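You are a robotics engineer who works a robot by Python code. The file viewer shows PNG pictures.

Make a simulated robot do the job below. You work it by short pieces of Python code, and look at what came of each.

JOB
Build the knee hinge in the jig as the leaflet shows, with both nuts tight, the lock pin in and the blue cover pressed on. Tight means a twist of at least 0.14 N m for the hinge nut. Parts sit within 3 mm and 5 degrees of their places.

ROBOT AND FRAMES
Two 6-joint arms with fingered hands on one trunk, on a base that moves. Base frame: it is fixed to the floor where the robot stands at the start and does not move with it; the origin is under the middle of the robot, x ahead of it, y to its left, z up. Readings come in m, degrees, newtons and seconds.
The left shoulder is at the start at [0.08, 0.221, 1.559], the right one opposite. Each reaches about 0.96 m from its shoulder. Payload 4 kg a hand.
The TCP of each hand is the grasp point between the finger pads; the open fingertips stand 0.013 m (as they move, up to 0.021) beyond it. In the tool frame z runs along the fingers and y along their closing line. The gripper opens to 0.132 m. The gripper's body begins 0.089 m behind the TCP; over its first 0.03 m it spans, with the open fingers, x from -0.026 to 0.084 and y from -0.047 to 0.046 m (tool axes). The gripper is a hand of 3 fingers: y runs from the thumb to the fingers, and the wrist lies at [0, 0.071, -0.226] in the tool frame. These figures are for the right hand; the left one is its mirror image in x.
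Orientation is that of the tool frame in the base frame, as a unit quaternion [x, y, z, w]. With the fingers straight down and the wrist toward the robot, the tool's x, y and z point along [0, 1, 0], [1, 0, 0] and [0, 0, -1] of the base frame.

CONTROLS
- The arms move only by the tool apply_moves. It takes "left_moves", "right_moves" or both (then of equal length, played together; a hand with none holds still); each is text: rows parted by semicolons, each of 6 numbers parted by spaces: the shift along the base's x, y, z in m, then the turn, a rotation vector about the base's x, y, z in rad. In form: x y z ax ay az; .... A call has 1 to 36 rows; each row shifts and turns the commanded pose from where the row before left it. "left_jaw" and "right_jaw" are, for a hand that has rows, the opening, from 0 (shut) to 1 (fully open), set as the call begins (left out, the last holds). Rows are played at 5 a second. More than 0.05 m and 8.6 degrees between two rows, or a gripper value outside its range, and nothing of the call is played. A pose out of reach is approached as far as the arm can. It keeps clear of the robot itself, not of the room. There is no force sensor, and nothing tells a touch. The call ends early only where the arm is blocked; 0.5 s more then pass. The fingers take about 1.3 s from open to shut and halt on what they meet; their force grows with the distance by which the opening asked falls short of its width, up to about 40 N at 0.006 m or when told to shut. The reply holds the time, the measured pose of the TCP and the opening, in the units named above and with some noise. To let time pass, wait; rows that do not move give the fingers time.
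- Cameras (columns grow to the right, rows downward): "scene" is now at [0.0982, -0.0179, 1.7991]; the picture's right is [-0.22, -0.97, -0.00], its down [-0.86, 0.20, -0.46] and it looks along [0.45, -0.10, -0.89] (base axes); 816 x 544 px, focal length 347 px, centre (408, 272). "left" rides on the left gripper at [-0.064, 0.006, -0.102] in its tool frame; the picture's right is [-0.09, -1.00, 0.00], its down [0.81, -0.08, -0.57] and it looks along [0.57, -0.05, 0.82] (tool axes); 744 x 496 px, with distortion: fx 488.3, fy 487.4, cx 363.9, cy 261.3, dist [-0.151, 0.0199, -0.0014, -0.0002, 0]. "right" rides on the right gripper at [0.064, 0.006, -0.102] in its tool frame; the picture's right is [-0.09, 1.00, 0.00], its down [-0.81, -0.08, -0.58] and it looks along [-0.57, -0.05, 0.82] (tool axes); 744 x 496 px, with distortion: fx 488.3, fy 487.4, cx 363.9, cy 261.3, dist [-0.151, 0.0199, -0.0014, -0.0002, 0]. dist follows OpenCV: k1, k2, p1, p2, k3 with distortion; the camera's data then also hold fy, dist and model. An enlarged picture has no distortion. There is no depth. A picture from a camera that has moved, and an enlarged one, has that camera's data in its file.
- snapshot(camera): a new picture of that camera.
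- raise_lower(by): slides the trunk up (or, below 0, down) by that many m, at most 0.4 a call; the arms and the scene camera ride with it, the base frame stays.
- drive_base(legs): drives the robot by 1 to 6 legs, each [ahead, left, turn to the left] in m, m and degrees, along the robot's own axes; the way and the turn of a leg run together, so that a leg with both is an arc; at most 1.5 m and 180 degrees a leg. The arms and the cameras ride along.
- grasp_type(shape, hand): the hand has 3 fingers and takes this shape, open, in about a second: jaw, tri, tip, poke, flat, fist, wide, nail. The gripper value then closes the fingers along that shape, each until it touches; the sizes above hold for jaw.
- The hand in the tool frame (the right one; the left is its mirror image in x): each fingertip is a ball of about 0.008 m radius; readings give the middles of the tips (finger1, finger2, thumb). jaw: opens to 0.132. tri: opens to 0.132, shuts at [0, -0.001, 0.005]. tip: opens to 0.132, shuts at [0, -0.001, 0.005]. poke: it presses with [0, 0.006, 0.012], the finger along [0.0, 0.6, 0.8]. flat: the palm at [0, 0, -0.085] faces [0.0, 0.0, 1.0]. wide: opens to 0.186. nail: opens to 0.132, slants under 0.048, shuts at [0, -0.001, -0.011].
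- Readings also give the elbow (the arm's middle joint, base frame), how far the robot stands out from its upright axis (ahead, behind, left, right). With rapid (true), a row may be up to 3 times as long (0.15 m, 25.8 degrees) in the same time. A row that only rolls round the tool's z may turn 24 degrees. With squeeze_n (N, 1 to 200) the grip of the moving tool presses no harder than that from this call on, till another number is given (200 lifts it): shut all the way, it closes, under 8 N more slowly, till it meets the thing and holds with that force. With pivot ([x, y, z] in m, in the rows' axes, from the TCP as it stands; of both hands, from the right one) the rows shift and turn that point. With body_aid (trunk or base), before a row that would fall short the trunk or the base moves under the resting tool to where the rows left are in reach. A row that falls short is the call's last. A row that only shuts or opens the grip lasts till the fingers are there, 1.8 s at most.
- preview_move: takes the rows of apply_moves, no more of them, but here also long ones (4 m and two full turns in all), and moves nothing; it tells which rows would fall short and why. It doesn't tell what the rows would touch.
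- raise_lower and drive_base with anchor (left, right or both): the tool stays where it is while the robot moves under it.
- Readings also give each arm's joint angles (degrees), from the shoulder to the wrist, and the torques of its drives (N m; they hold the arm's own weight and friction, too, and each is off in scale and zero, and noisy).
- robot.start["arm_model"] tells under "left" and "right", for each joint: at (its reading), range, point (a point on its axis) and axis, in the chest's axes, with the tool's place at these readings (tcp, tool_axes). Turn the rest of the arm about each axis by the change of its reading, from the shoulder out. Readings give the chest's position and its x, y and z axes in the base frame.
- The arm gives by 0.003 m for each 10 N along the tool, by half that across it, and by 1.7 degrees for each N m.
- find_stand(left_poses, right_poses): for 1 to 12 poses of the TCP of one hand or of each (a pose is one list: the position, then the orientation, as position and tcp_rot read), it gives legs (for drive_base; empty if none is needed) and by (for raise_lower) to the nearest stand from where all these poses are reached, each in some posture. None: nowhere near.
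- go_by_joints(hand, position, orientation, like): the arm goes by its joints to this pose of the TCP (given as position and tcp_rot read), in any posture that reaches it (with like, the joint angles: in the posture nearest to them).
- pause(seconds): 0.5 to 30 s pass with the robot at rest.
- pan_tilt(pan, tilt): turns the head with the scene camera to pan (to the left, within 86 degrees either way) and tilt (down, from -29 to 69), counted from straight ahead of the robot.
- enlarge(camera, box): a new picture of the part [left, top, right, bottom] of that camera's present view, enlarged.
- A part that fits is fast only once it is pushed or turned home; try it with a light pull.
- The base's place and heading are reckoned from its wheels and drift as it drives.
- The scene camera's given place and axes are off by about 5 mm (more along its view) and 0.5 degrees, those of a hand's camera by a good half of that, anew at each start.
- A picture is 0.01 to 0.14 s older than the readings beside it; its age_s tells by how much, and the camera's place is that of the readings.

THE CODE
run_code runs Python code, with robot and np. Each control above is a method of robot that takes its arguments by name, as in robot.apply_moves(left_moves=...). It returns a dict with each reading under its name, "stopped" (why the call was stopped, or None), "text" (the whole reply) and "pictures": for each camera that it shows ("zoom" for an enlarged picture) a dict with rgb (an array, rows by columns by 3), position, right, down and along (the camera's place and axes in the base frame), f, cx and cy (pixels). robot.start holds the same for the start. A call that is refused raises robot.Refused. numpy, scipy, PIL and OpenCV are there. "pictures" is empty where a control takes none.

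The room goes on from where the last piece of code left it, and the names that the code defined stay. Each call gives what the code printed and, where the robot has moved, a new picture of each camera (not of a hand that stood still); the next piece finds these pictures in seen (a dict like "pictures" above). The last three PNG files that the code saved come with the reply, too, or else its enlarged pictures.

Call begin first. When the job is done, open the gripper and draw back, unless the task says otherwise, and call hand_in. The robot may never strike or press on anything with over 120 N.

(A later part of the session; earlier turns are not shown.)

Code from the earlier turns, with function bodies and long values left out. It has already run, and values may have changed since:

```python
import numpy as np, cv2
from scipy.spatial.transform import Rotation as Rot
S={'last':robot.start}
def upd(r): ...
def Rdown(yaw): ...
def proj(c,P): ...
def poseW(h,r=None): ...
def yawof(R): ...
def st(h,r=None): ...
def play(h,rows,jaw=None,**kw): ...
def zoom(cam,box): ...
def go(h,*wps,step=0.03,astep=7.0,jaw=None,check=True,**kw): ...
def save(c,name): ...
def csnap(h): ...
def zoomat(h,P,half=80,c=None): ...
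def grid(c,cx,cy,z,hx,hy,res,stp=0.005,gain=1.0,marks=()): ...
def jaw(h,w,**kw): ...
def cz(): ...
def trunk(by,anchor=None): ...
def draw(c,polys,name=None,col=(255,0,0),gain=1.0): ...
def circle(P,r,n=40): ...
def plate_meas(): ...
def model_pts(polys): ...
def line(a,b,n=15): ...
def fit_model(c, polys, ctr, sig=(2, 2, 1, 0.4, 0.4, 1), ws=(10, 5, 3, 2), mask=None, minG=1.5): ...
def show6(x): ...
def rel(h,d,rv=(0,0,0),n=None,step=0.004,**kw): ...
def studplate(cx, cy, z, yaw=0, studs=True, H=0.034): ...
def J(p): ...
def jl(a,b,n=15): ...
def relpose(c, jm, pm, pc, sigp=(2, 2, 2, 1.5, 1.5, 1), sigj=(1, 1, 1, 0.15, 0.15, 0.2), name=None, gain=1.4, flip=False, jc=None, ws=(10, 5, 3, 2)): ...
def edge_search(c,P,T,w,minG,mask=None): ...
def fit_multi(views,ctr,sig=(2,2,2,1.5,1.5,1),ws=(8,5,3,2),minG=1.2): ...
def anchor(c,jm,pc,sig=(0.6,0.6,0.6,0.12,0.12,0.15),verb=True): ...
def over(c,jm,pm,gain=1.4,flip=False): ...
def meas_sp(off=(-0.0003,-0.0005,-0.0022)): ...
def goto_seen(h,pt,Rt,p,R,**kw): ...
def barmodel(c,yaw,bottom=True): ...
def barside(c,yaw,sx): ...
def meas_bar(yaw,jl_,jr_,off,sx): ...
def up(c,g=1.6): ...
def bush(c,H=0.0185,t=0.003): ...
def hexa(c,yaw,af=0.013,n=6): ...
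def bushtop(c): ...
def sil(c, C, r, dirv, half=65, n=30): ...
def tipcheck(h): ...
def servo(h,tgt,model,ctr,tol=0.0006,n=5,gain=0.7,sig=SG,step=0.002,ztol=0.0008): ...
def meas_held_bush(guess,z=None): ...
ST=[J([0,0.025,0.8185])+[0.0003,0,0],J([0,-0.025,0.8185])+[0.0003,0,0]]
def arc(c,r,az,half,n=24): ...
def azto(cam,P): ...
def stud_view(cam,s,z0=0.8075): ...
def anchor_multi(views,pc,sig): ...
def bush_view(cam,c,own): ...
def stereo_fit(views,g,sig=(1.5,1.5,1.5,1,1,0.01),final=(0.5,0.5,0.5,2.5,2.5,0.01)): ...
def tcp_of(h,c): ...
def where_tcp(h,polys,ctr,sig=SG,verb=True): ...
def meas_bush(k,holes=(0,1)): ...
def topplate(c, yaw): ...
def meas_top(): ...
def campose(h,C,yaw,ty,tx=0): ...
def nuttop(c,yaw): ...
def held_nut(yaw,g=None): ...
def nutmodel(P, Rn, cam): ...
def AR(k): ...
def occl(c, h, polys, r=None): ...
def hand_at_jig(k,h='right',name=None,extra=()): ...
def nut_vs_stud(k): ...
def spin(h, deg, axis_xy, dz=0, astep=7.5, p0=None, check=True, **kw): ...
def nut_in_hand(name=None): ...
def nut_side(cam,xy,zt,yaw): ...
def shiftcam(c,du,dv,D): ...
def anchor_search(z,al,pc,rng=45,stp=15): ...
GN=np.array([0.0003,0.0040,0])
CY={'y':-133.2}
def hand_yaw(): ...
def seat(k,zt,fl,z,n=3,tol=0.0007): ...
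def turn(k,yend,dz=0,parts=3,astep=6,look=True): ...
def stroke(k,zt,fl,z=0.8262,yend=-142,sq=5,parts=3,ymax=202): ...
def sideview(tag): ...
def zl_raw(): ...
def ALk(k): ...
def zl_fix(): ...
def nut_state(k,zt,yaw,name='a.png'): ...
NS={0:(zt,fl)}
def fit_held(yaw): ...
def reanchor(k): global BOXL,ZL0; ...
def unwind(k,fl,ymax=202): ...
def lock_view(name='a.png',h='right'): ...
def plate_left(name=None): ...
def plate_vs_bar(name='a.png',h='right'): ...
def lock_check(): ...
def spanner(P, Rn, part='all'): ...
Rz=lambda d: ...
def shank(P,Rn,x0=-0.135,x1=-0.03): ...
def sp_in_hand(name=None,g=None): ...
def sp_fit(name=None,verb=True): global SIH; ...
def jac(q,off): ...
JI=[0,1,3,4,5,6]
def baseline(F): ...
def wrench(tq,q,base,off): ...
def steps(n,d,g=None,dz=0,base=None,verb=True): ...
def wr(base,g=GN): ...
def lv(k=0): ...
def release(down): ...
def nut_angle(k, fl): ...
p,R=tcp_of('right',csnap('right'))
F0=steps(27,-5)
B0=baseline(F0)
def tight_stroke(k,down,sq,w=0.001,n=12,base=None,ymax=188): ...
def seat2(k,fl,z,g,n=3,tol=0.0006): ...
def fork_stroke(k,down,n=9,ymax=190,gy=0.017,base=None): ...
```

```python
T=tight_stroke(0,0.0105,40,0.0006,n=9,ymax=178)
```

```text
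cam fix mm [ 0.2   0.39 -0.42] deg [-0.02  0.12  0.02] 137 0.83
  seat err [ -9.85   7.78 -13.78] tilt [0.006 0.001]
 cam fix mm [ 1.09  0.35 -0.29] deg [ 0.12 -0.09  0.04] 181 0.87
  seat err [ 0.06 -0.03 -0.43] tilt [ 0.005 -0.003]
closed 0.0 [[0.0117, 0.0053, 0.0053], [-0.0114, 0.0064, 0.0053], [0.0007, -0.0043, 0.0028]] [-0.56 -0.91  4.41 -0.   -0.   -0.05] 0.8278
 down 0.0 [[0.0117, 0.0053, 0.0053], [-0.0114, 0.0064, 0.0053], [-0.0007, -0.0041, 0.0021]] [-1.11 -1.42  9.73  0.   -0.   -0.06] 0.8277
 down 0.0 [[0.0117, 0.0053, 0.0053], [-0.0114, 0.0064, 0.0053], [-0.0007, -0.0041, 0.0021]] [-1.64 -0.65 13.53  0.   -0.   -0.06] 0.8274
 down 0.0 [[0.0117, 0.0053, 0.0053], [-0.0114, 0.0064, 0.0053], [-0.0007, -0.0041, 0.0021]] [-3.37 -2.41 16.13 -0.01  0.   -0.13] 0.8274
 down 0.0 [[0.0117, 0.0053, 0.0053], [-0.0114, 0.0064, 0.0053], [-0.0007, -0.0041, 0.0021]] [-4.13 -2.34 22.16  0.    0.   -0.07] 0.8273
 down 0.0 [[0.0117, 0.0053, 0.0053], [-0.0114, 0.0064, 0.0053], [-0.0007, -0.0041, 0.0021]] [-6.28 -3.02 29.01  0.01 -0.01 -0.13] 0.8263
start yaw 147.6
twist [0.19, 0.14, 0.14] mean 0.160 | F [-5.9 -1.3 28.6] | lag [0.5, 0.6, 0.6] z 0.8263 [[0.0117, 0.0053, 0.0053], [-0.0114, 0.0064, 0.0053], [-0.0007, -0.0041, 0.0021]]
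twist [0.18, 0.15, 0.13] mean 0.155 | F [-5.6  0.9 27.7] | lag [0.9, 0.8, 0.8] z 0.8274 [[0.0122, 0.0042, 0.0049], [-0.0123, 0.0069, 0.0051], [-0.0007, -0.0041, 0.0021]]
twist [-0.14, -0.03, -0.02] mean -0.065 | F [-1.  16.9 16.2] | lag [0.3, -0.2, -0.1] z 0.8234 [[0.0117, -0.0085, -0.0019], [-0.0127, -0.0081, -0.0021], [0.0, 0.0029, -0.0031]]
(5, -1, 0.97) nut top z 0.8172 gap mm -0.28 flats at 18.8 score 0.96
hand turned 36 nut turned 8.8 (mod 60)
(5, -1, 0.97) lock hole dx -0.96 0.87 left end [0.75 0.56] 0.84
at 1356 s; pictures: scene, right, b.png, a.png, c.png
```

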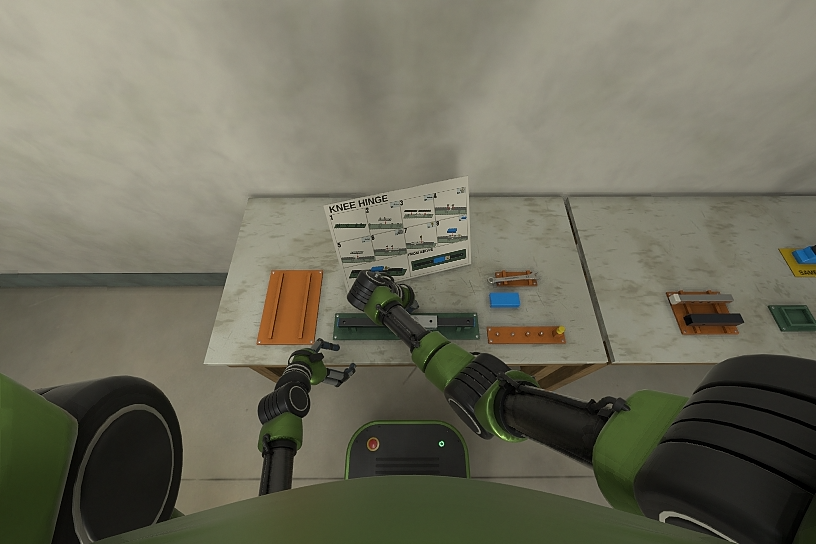

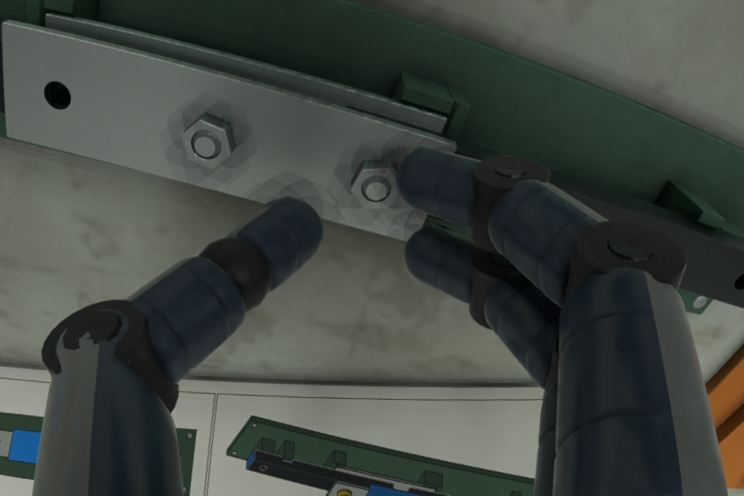

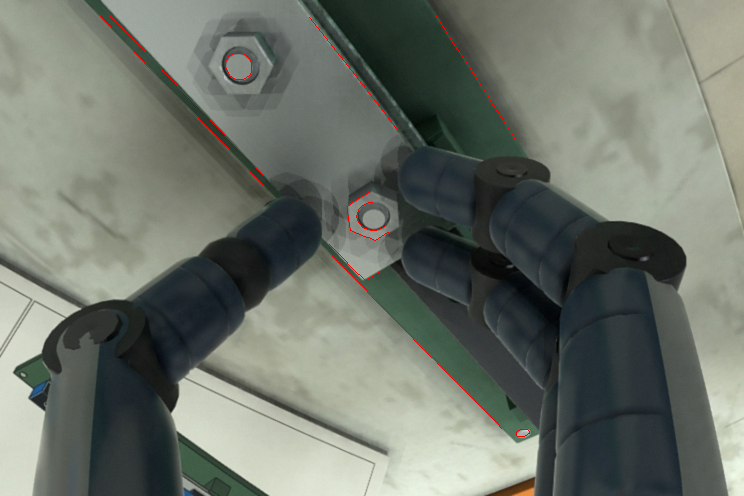

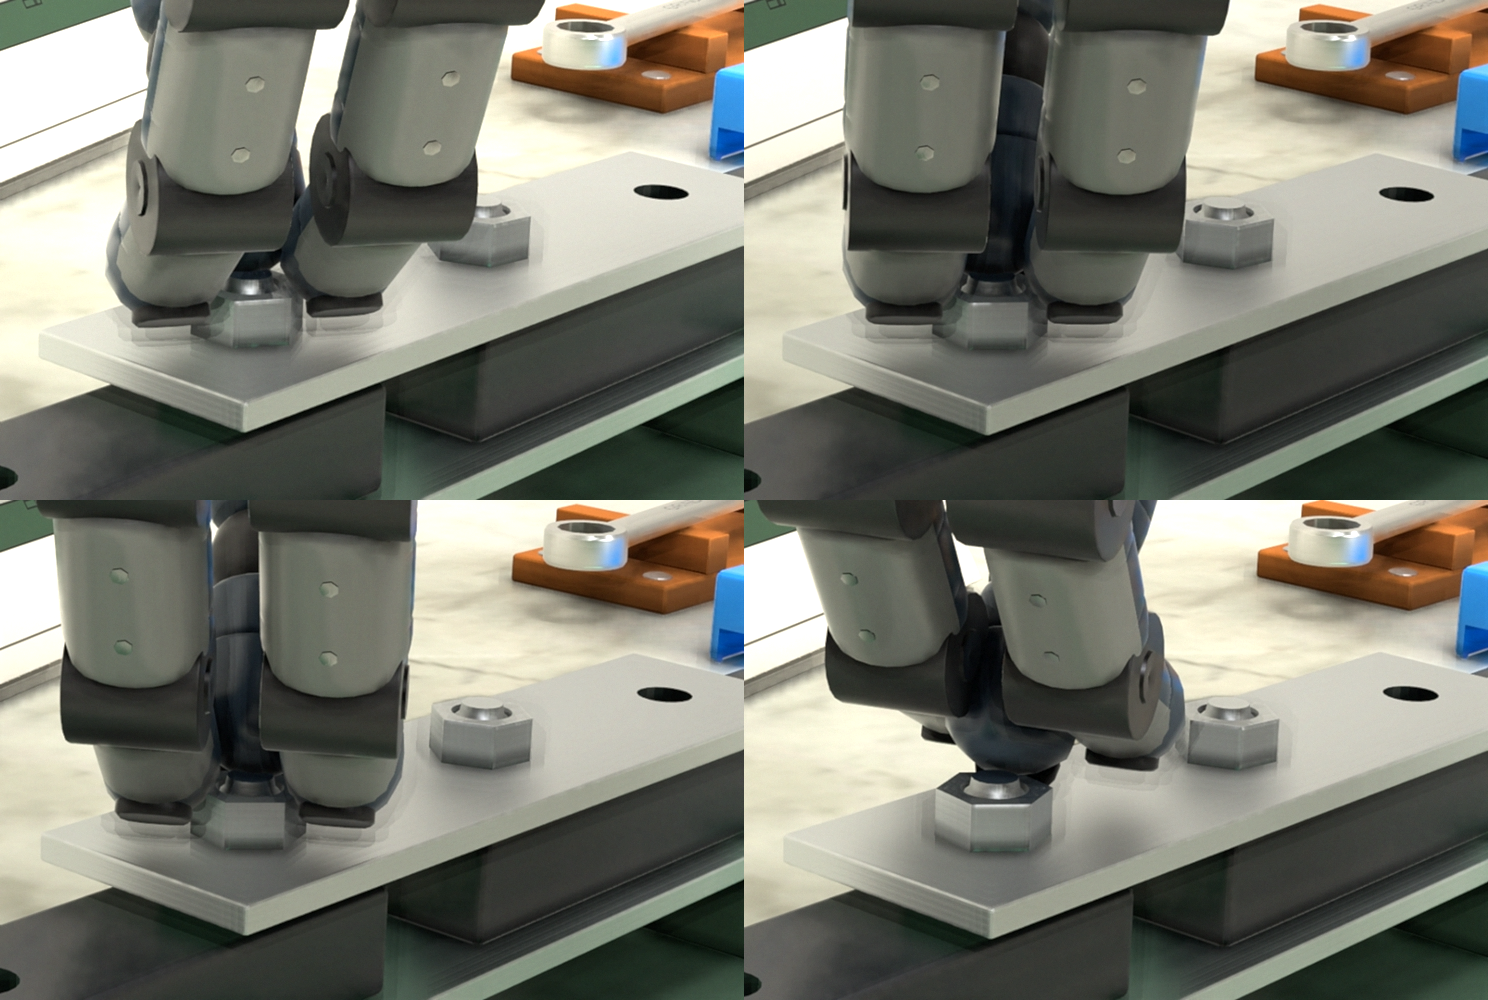

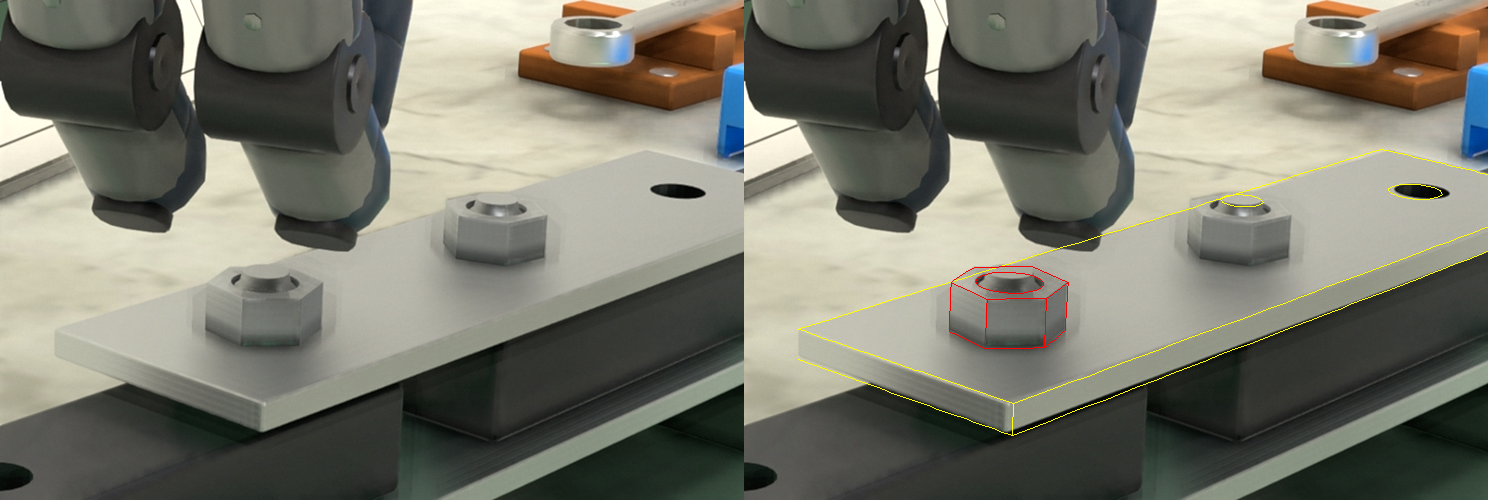

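```python
def rep(tag,base,g=GN):
    r=S['last']; print(' ',tag,'w',r['right_width'],r['right_fingertips'],wr(base,g),'z %.4f'%poseW('right')[0][2])
k=0; y1=unwind(k,NS[k][1],178); GN0=GN.copy(); GN=np.array([0.0002,0.0028,0]); e=seat(k,0.8175,NS[k][1],0.8266); ims=[]; DOWN=0
jaw('right',0.012,squeeze_n=3); rel('right',[0,0,-0.004],n=4); DOWN+=0.004; rep('pressed',B0); ims.append(lv())
jaw('right',0,squeeze_n=3); rep('3N',B0); ims.append(lv())
rel('right',[0,0,-0.004],n=4); DOWN+=0.004; rep('down',B0); jaw('right',0,squeeze_n=6); rep('6N',B0); ims.append(lv())
rel('right',[0,0,-0.004],n=4); DOWN+=0.004; rep('down',B0); jaw('right',0,squeeze_n=10); rep('10N',B0); ims.append(lv())
save(np.vstack([np.hstack(ims[:2]),np.hstack(ims[2:4])]),'a.png'); print(y1)
```

```text
cam fix mm [-1.17  2.26 -1.01] deg [ 0.04 -0.16 -0.1 ] 176 0.83
  seat err [ -1.67   1.1  -15.04] tilt [-0.006 -0.002]
 cam fix mm [-1.46  0.96 -1.6 ] deg [ 0.   -0.24  0.03] 193 0.88
  seat err [-0.89  0.17 -0.57] tilt [-0.005 -0.001]
 cam fix mm [-0.42 -0.18 -0.41] deg [ 0.13  0.07 -0.27] 195 0.75
  seat err [ 0.5  -0.22 -0.17] tilt [-0.001 -0.004]
  pressed w 0.0134 [[0.0117, 0.0139, 0.0053], [-0.0125, 0.0141, 0.0055], [-0.0009, -0.0135, 0.0035]] [-1.17 -0.56  7.05  0.01 -0.   -0.07] z 0.8252
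  3N w 0.0 [[0.0114, 0.0075, 0.0064], [-0.0124, 0.0073, 0.006], [0.0006, -0.008, 0.004]] [-0.78  1.49 11.23  0.   -0.   -0.05] z 0.8277
  down w 0.0 [[0.0123, 0.0036, 0.0038], [-0.0127, 0.0039, 0.0038], [-0.0007, -0.0027, 0.002]] [-1.68  2.52 15.71  0.01 -0.   -0.1 ] z 0.8253
  6N w 0.0 [[0.013, 0.0029, 0.0035], [-0.0125, 0.0016, 0.0031], [0.0004, -0.002, 0.0012]] [-0.54  3.39 13.73  0.02 -0.   -0.07] z 0.8240
  down w 0.0 [[0.0122, -0.0011, 0.0022], [-0.0124, -0.0018, 0.0029], [0.0007, -0.0012, -0.0007]] [-0.99  7.32 22.12  0.02 -0.01 -0.  ] z 0.8210
  10N w 0.0 [[0.0122, -0.0011, 0.0022], [-0.0124, -0.0018, 0.0029], [0.0002, 0.0008, 0.0001]] [-2.02  8.37 24.05  0.01  0.   -0.09] z 0.8210
138.8096104148552
at 1368 s; pictures: scene, right, b.png, a.png
```

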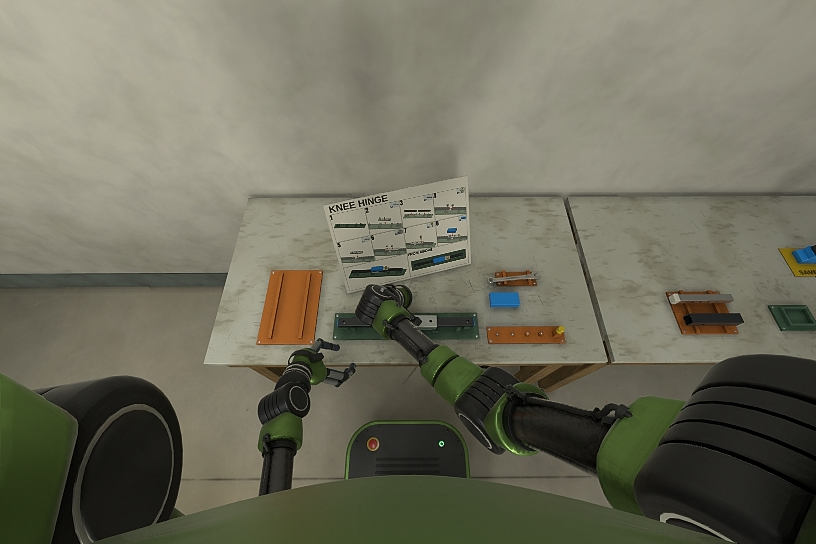

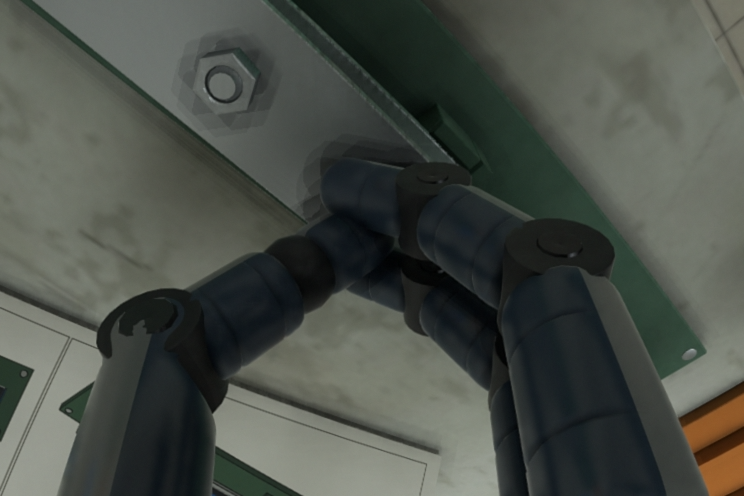

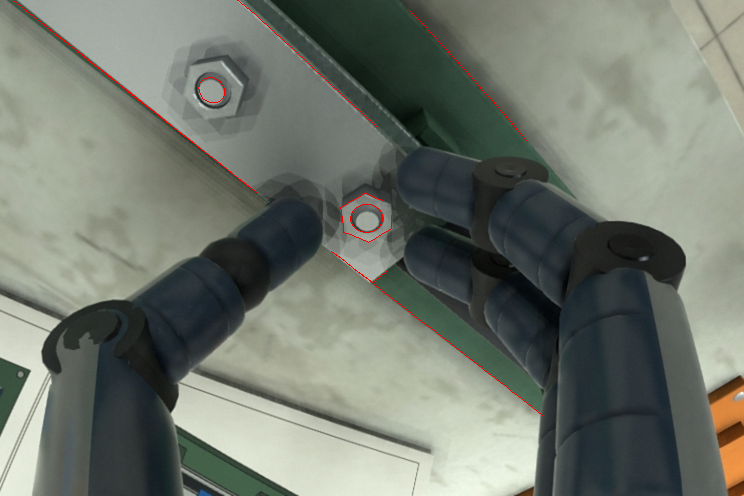

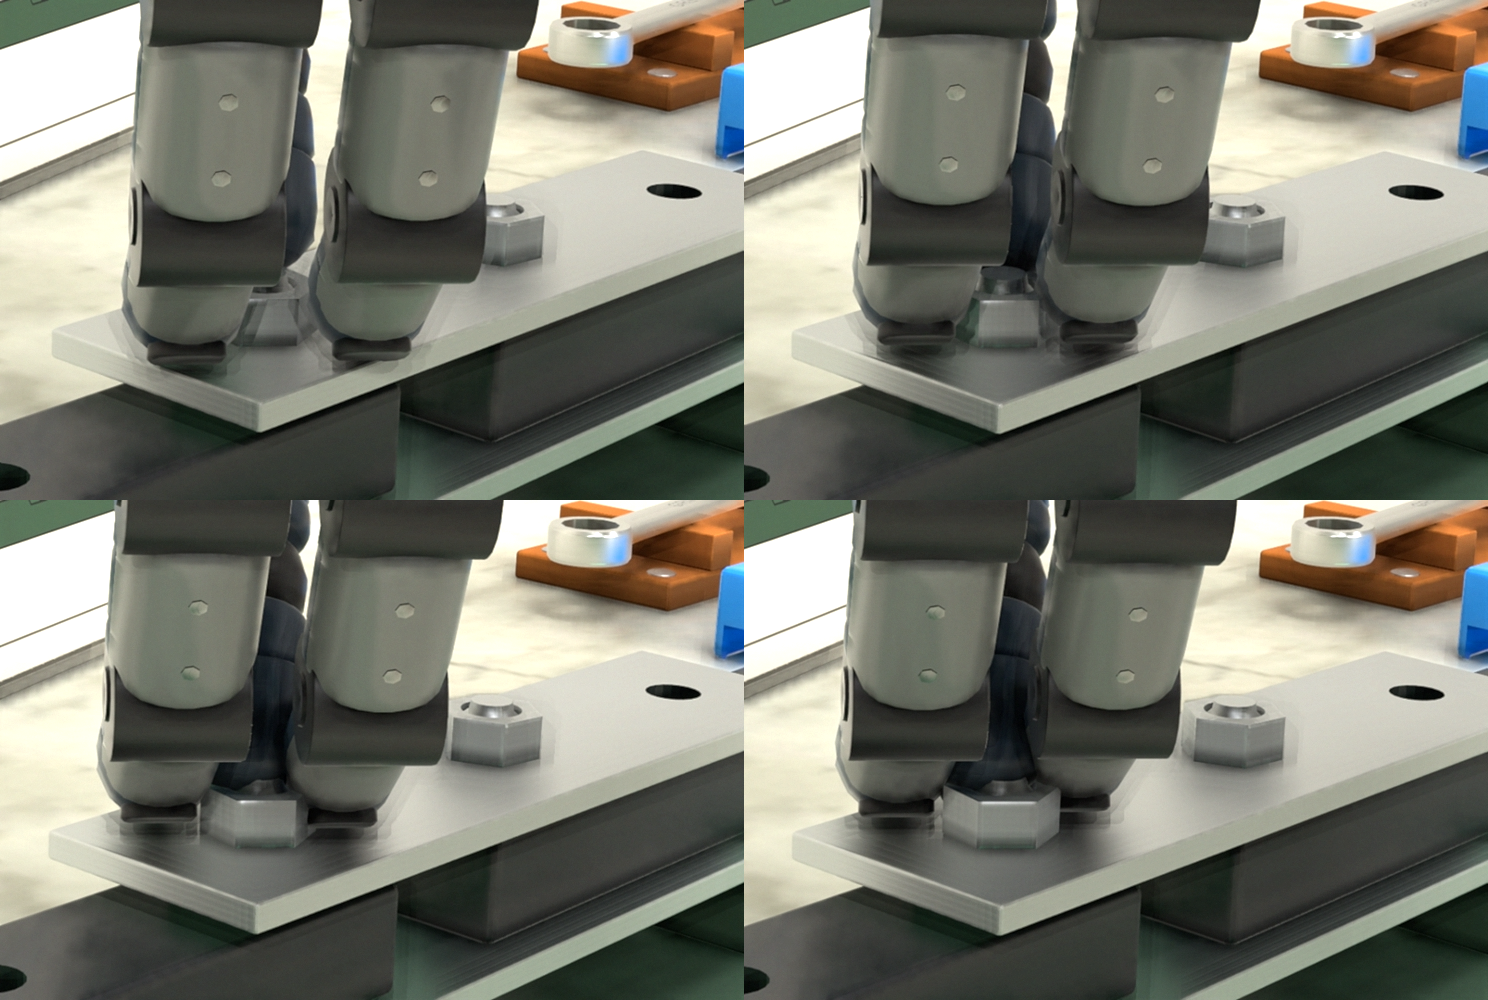

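```python
rel('right',[0,0,DOWN+0.003],n=8); jaw('right',0.02,squeeze_n=5); rel('right',[0,0,0.012],step=0.004); GN=GN0.copy()
NS[0]=nut_state(0,0.8172,NS[0][1],name='c.png'); plate_left()
def spin_steps(n,d,g,base,verb=True):
    out=[]
    for i in range(n):
        p,R=poseW('right'); spin('right',d,(p+R@g)[:2],p0=p,astep=abs(d)/2+1e-6,check=False); r=S['last']; CY['y']+=d; p,R=poseW('right')
        W=wrench(r['right_joint torques'],r['right_joint angles'],base(CY['y']),g+[0,0,0.005])[0] if base else np.zeros(6)
        Ww=np.r_[R@W[:3],R@W[3:]]
        out.append(r['right_joint torques']+[CY['y'],(yawof(R)-CY['y']+180)%360-180,p[2],r['right_width']]+list(W[:3])+[W[3],W[4],-Ww[5]])
        if not S['ok']: break
    out=np.array(out)
    if verb and base: print('twist',out[:,16].round(2).tolist(),'mean %.3f'%out[:,16].mean(),'| F',out[:,11:14].mean(0).round(1),'| lag',out[:,8].round(1).tolist(),'z %.4f'%out[:,9].mean(),S['last']['right_fingertips'])
    return out
TILT=8; GT=np.array([0.0,0.0050,0.005])
def Rt_(yaw): return Rdown(yaw)@Rot.from_euler('x',TILT,degrees=True).as_matrix()
print('thumb lift mm',((Rt_(160)@[0,-0.01,0])[2]*1000).round(2))
p,R=poseW('right'); go('right',(ST[0]+[0,0,0.022]-Rt_(185)@GT,Rt_(185))); CY['y']=185
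jaw('right',0,squeeze_n=40); print(S['last']['right_fingertips'])
FT=spin_steps(18,-4,GT,None); BT=baseline(FT); print((FT[:,JI]-np.array([BT(y) for y in FT[:,7]])).std(0).round(3),FT[:,8].mean().round(2))
save(lv(),'a.png')
```

```text
(7, -2, 0.96) nut top z 0.8173 gap mm -0.19 flats at 17.9 score 0.94
(7, -2, 0.96) lock hole dx -0.77 0.41 left end [0.6  0.27] 0.84
thumb lift mm 1.39
[[0.0125, -0.0044, 0.0012], [-0.0128, -0.0023, 0.0014], [0.0007, 0.0053, -0.0019]]
[0.429 0.318 0.224 0.049 0.025 0.024] 0.19
at 1396 s; pictures: scene, right, c.png, a.png
```

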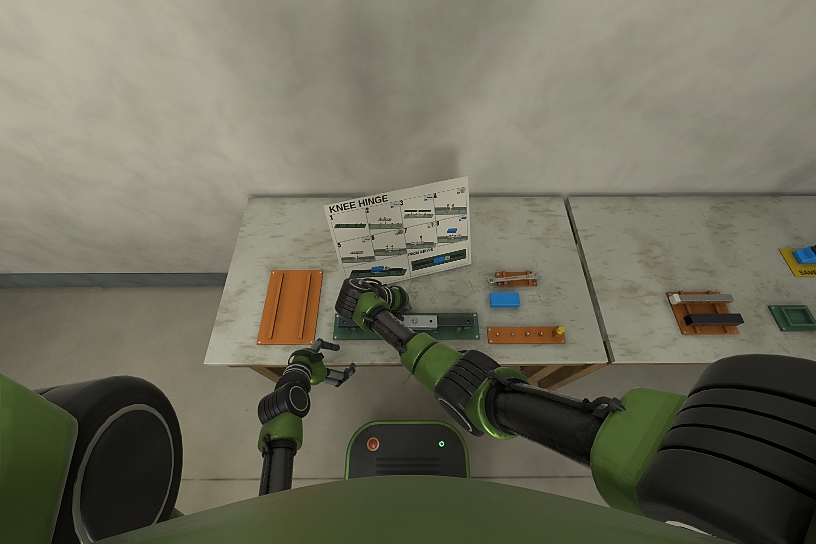

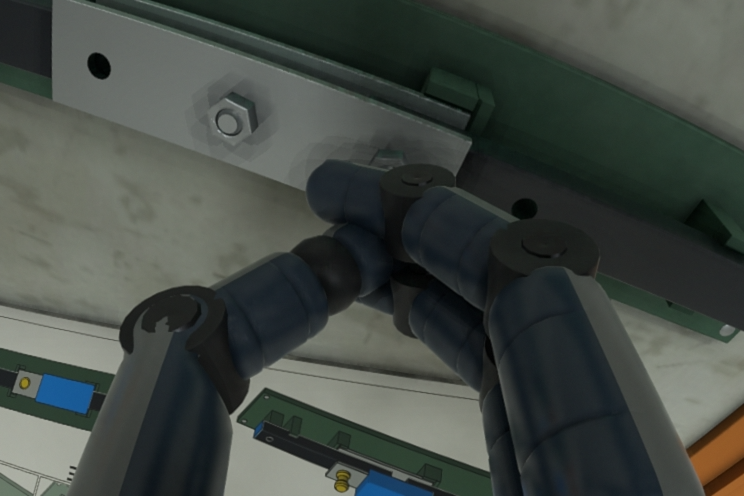

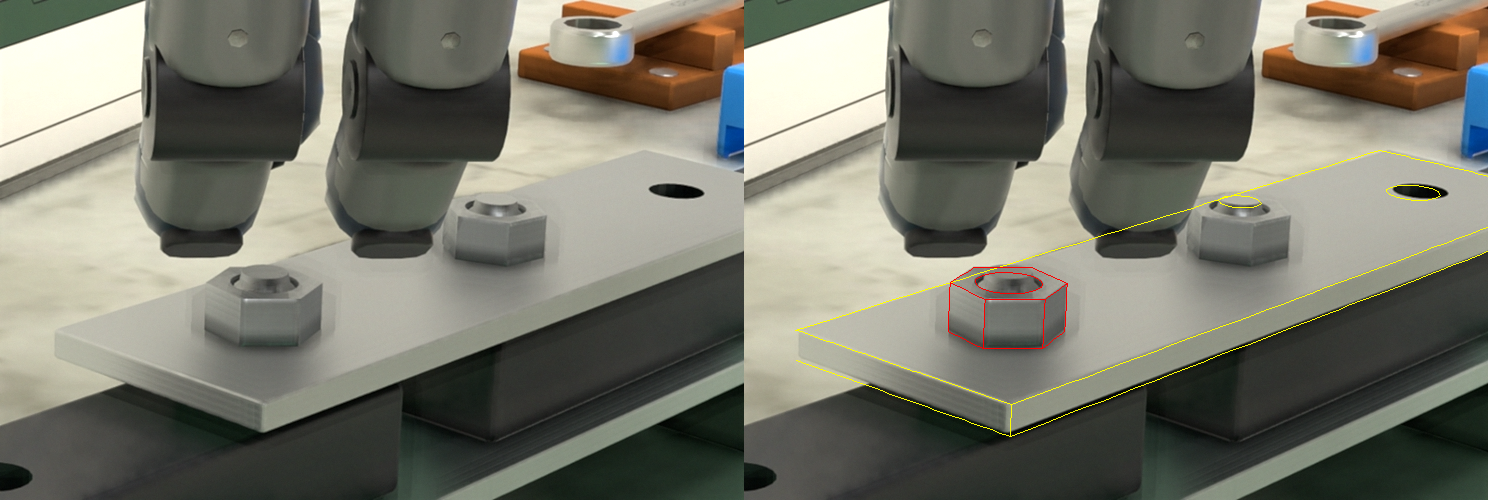

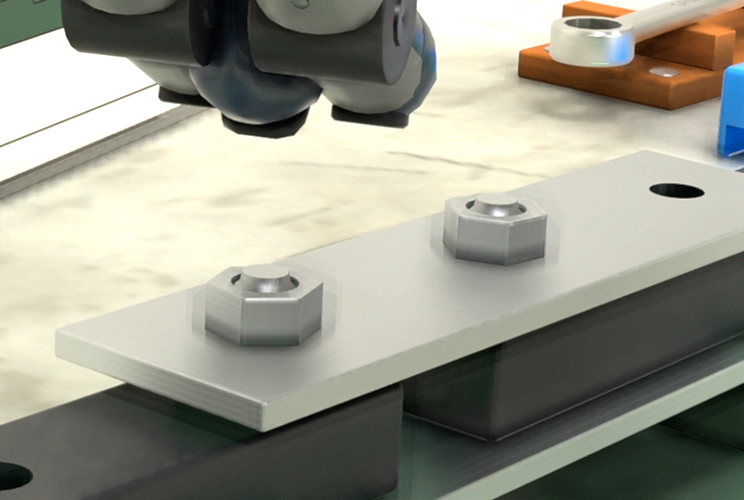

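```python
jaw('right',0.03,squeeze_n=5); rel('right',[0,0,0.003],n=2)
p,R=poseW('right'); go('right',(p,Rdown(CY['y']))); p,R=tcp_of('right',csnap('right'))
spin('right',-130-hand_yaw(),p[:2],p0=p,astep=8.4)
if S['ok']:
    CY['y']=-130; rel('right',[0,0,0.035],step=0.012)
    go('right',([0.52,-0.15,0.88],-140),([0.60,-0.30,0.86],-160),([0.615,-0.36,0.82],-174),step=0.025); st('right'); CY['y']=-174
if S['ok']:
    upd(robot.grasp_type(shape='nail',hand='right')); jaw('right',0.03); upd(robot.pause(seconds=0.5)); c=csnap('right')
    save(grid(c,0.615,-0.345,0.7773,0.035,0.085,0.00012,stp=0.01,gain=1.4),'a.png'); print(S['last']['right_fingertips'])
```

```text
right p [ 0.6153 -0.3604  0.8194] yaw -174.1 z [-0.001  0.005 -1.   ] w 0.0306 q [17.4, 23.6, 0.0, 44.6, 27.9, -33.9, 138.1] t 1412.9
[[0.0123, 0.023, -0.0112], [-0.0119, 0.0235, -0.0105], [0.0004, -0.0243, -0.0117]]
at 1417 s; pictures: scene, right, a.png
```

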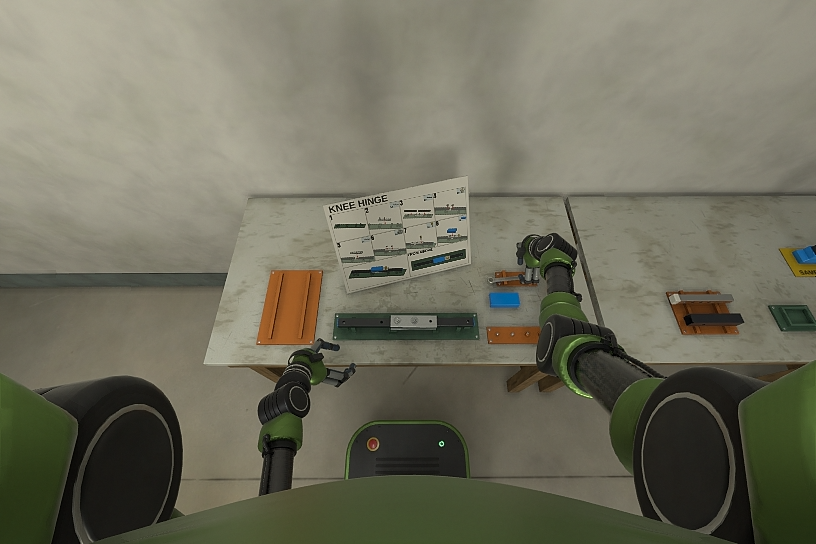

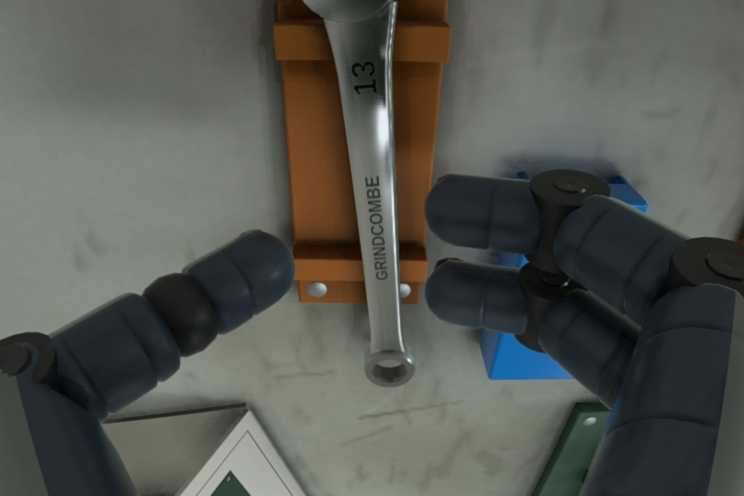

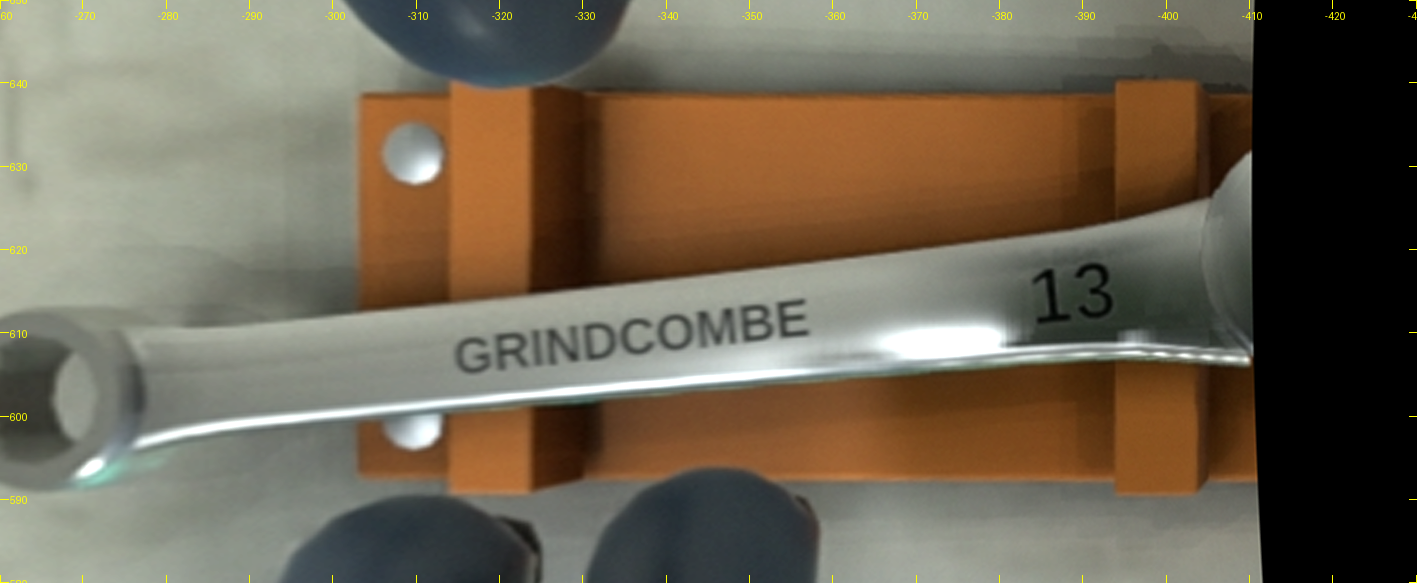

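```python
trunk(-0.05,'both'); print(cz())
SP_R=Rz(-84.4); COM=np.array([0.6108,-0.349,0.7773]); SP_P=COM+SP_R@[0.0707,0,0]
c=csnap('right'); m=spanner(SP_P,SP_R,'ring')+shank(SP_P,SP_R); x,tf,info=fit_multi([(c,m)],COM,sig=(1.5,1.5,0.01,0.01,0.01,1),ws=(6,4,3,2)); print(show6(x),info)
jaw('right',0.016)
go('right',(COM+[0.0003,0,0.015],-174.4),step=0.006); st('right')
upd(robot.pause(seconds=0.5)); c=csnap('right'); draw(c,m,'a.png',gain=1.3); print(tcp_of('right',c)[0])
c=csnap('left'); u,v=proj(c,COM+[0,0.01,0.004]); BOXS=[u-62,v-41,u+62,v+41]
def lsp(): return up(zoom('left',BOXS),1.3)
save(lsp(),'b.png')
```

```text
!! None ['left hand out of reach, approached as far as the arm can: row 1']
1.4949
mm [-0.58  2.72  0.  ] deg [ 0.    0.   -0.01] {'n': 146, 'inl': 0.66, 'sd': array([0.05, 0.19, 0.01, 0.01, 0.01, 0.07])}
right p [ 0.6118 -0.349   0.7911] yaw -174.6 z [ 0.005 -0.003 -1.   ] w 0.0165 q [16.0, 19.8, 0.0, 53.0, 23.2, -36.9, 144.1] t 1420.5
[ 0.6117 -0.3491  0.7914]
at 1421 s; pictures: scene, right, a.png, b.png
```

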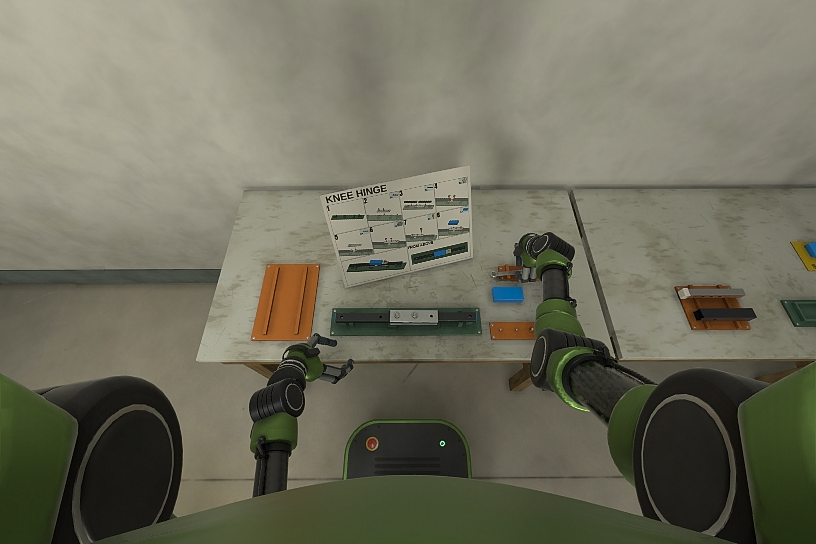

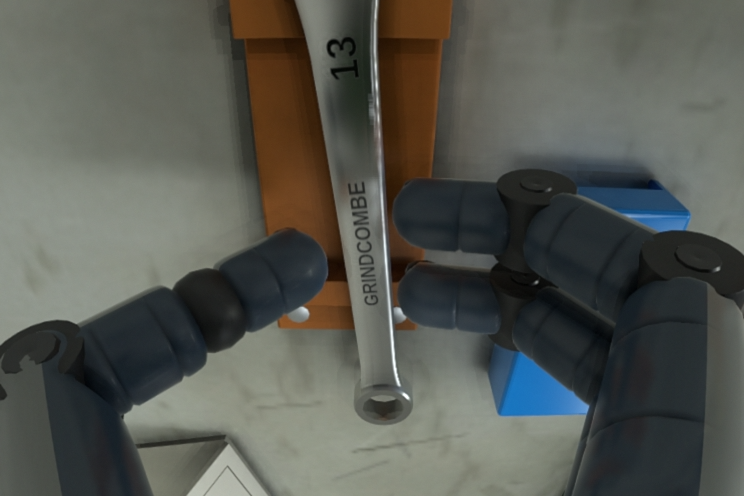

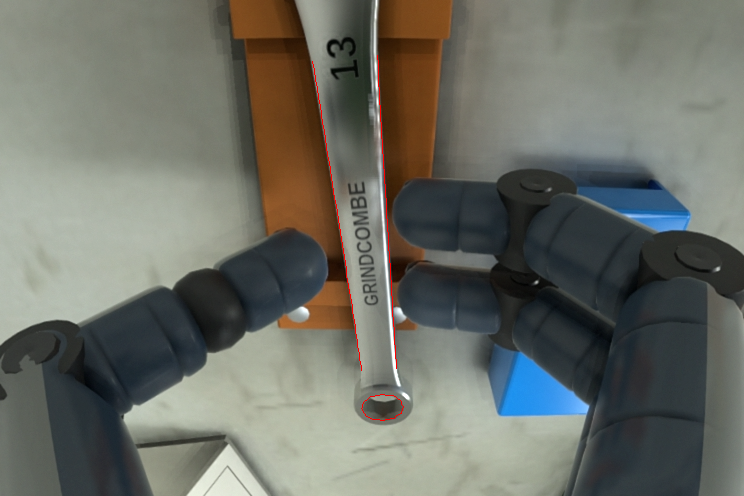

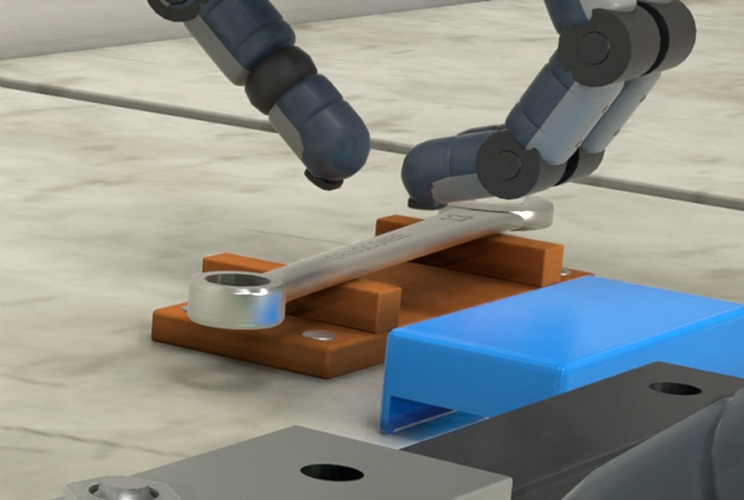

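```python
def both():
    c=csnap('right'); p,R=tcp_of('right',c); z=zoomat('right',p+R@[-0.03,0,-0.003],190,c)
    r=S['last']; print('   w',r['right_width'],r['right_fingertips'],'z %.4f'%poseW('right')[0][2])
    return np.hstack([draw(z,[],gain=1.3),lsp()[:z['rgb'].shape[0]] if lsp().shape[0]>=z['rgb'].shape[0] else np.pad(lsp(),((0,z['rgb'].shape[0]-lsp().shape[0]),(0,0),(0,0)))])
rel('right',[-0.0005,0.001,0.7742-0.7913],step=0.002); upd(robot.pause(seconds=0.5)); ims=[both()]
jaw('right',0,squeeze_n=5); upd(robot.pause(seconds=0.5)); ims.append(both())
jaw('right',0,squeeze_n=9); upd(robot.pause(seconds=0.5)); ims.append(both())
save(cv2.resize(np.vstack(ims),None,fx=0.9,fy=0.9,interpolation=cv2.INTER_AREA),'a.png')
```

```text
w 0.0165 [[0.0121, 0.0159, -0.0113], [-0.0122, 0.0166, -0.0108], [0.0002, -0.0174, -0.0113]] z 0.7748
   w 0.0075 [[0.0127, 0.0117, -0.0109], [-0.0114, 0.0117, -0.0115], [0.0005, -0.0102, -0.0135]] z 0.7753
   w 0.0075 [[0.0127, 0.0117, -0.0109], [-0.0114, 0.0117, -0.0115], [0.0005, -0.0102, -0.0135]] z 0.7753
at 1426 s; pictures: scene, right, a.png
```

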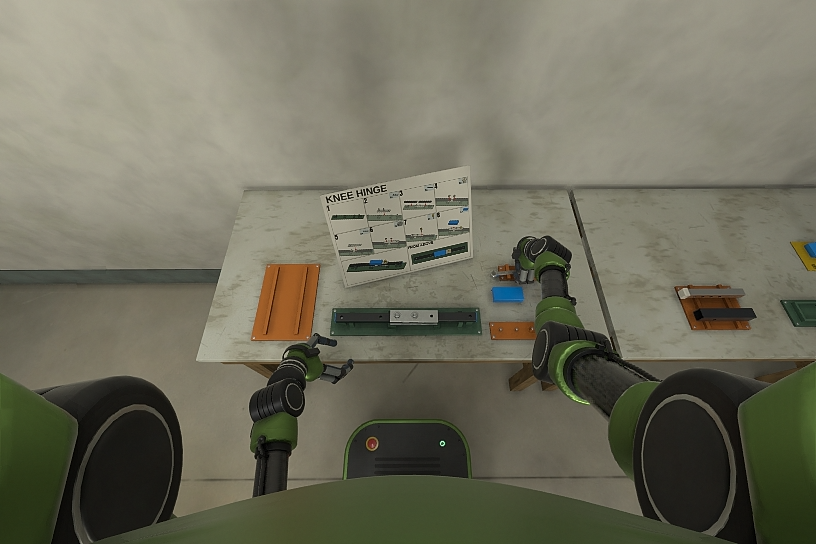

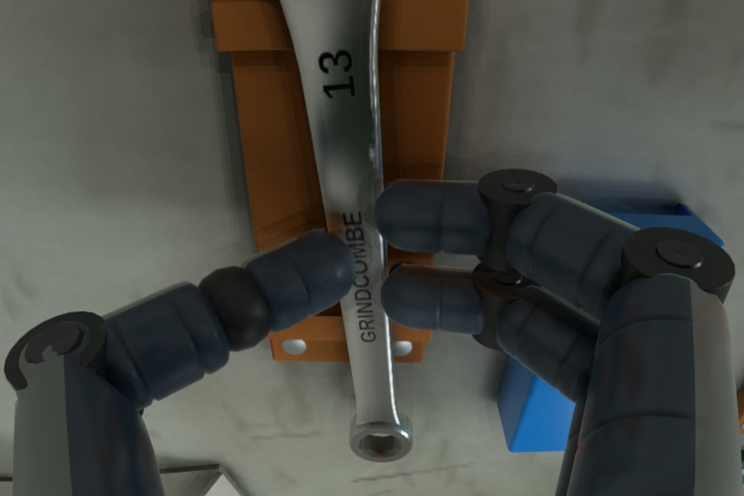

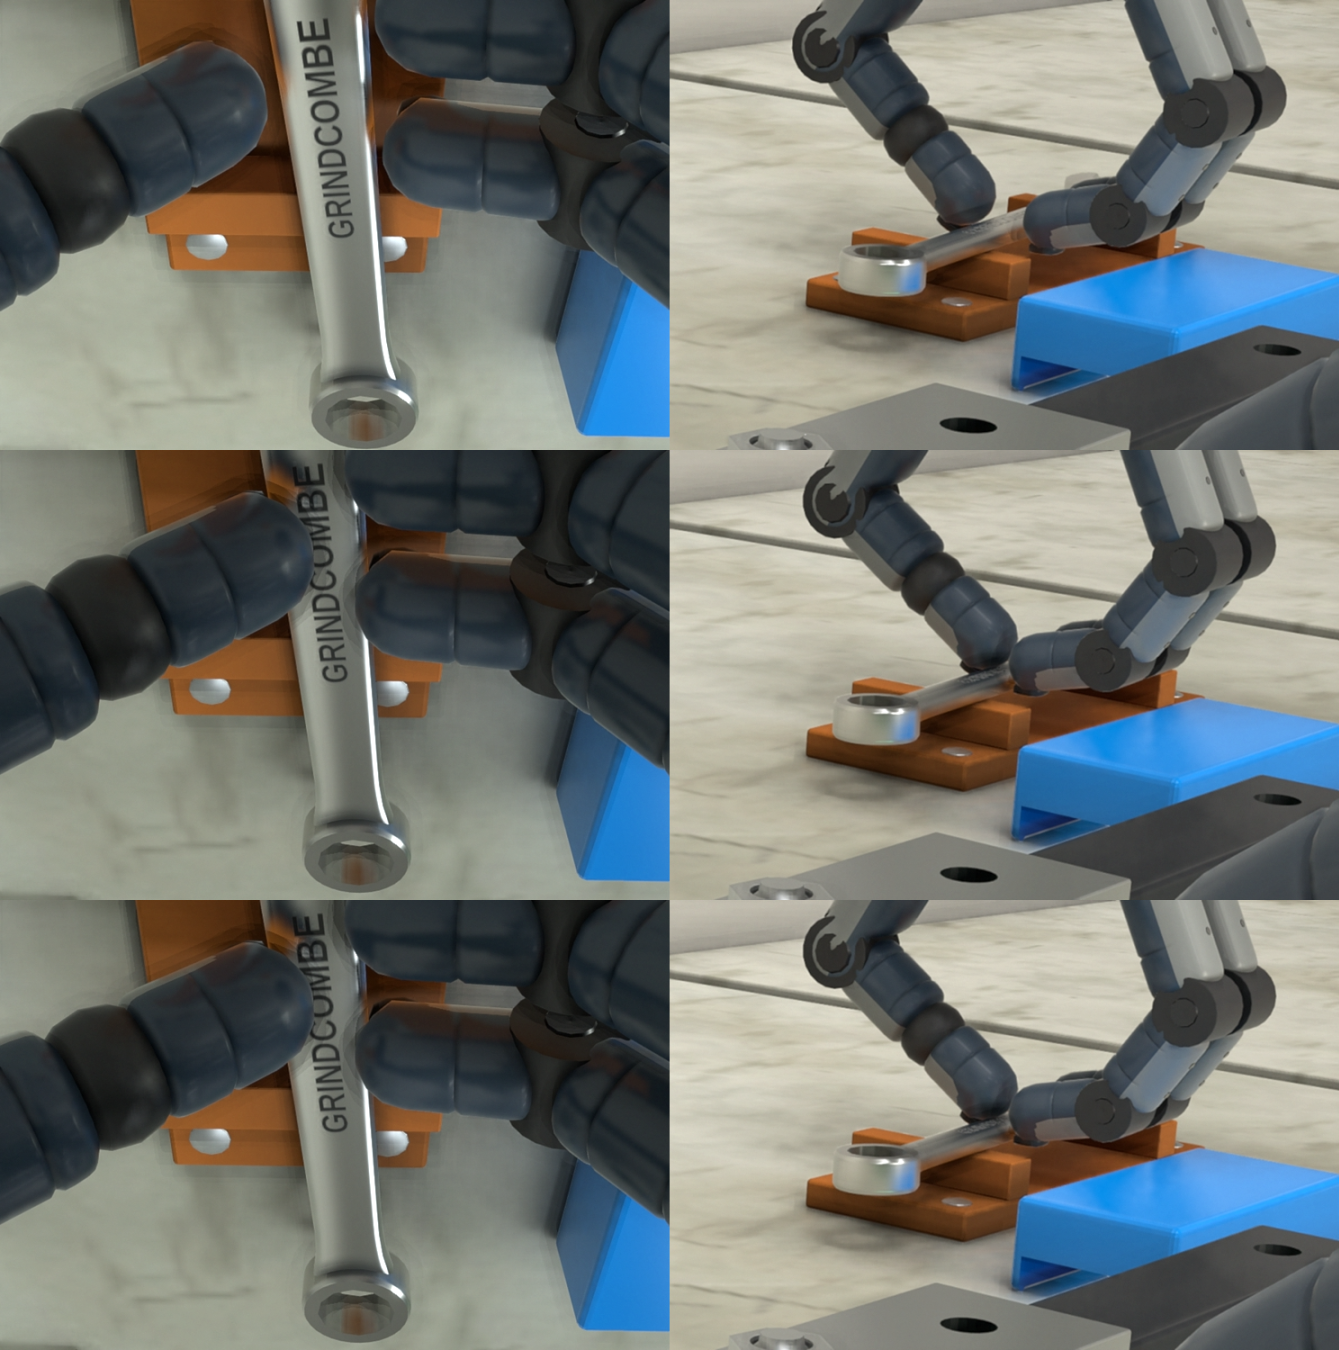

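```python
rel('right',[0,0,0.005],step=0.001); upd(robot.pause(seconds=0.5)); ims=[both()]
def shake(a=0.004):
    rows=[]
    for d in ([0,a,0],[0,-a,0],[a,0,0],[-a,0,0],[0,0,a],[0,0,-a])*2: rows+=[np.r_[d,0,0,0],np.zeros(6)]
    play('right',rows)
if S['last']['right_width']>0.003:
    shake(0.005); upd(robot.pause(seconds=0.5)); ims.append(both())
if S['last']['right_width']>0.003:
    jaw('right',0,squeeze_n=14); upd(robot.pause(seconds=0.5)); ims.append(both())
save(cv2.resize(np.vstack(ims),None,fx=0.9,fy=0.9,interpolation=cv2.INTER_AREA),'a.png')
```

```text
w 0.0058 [[0.0116, 0.0113, -0.0114], [-0.0126, 0.0106, -0.0111], [0.0005, -0.0102, -0.0135]] z 0.7802
   w 0.0058 [[0.0116, 0.0113, -0.0114], [-0.0126, 0.0106, -0.0111], [0.0005, -0.0102, -0.0135]] z 0.7800
   w 0.0057 [[0.0118, 0.0117, -0.0106], [-0.012, 0.0113, -0.0106], [0.0005, -0.0102, -0.0135]] z 0.7799
at 1436 s; pictures: scene, right, a.png
```

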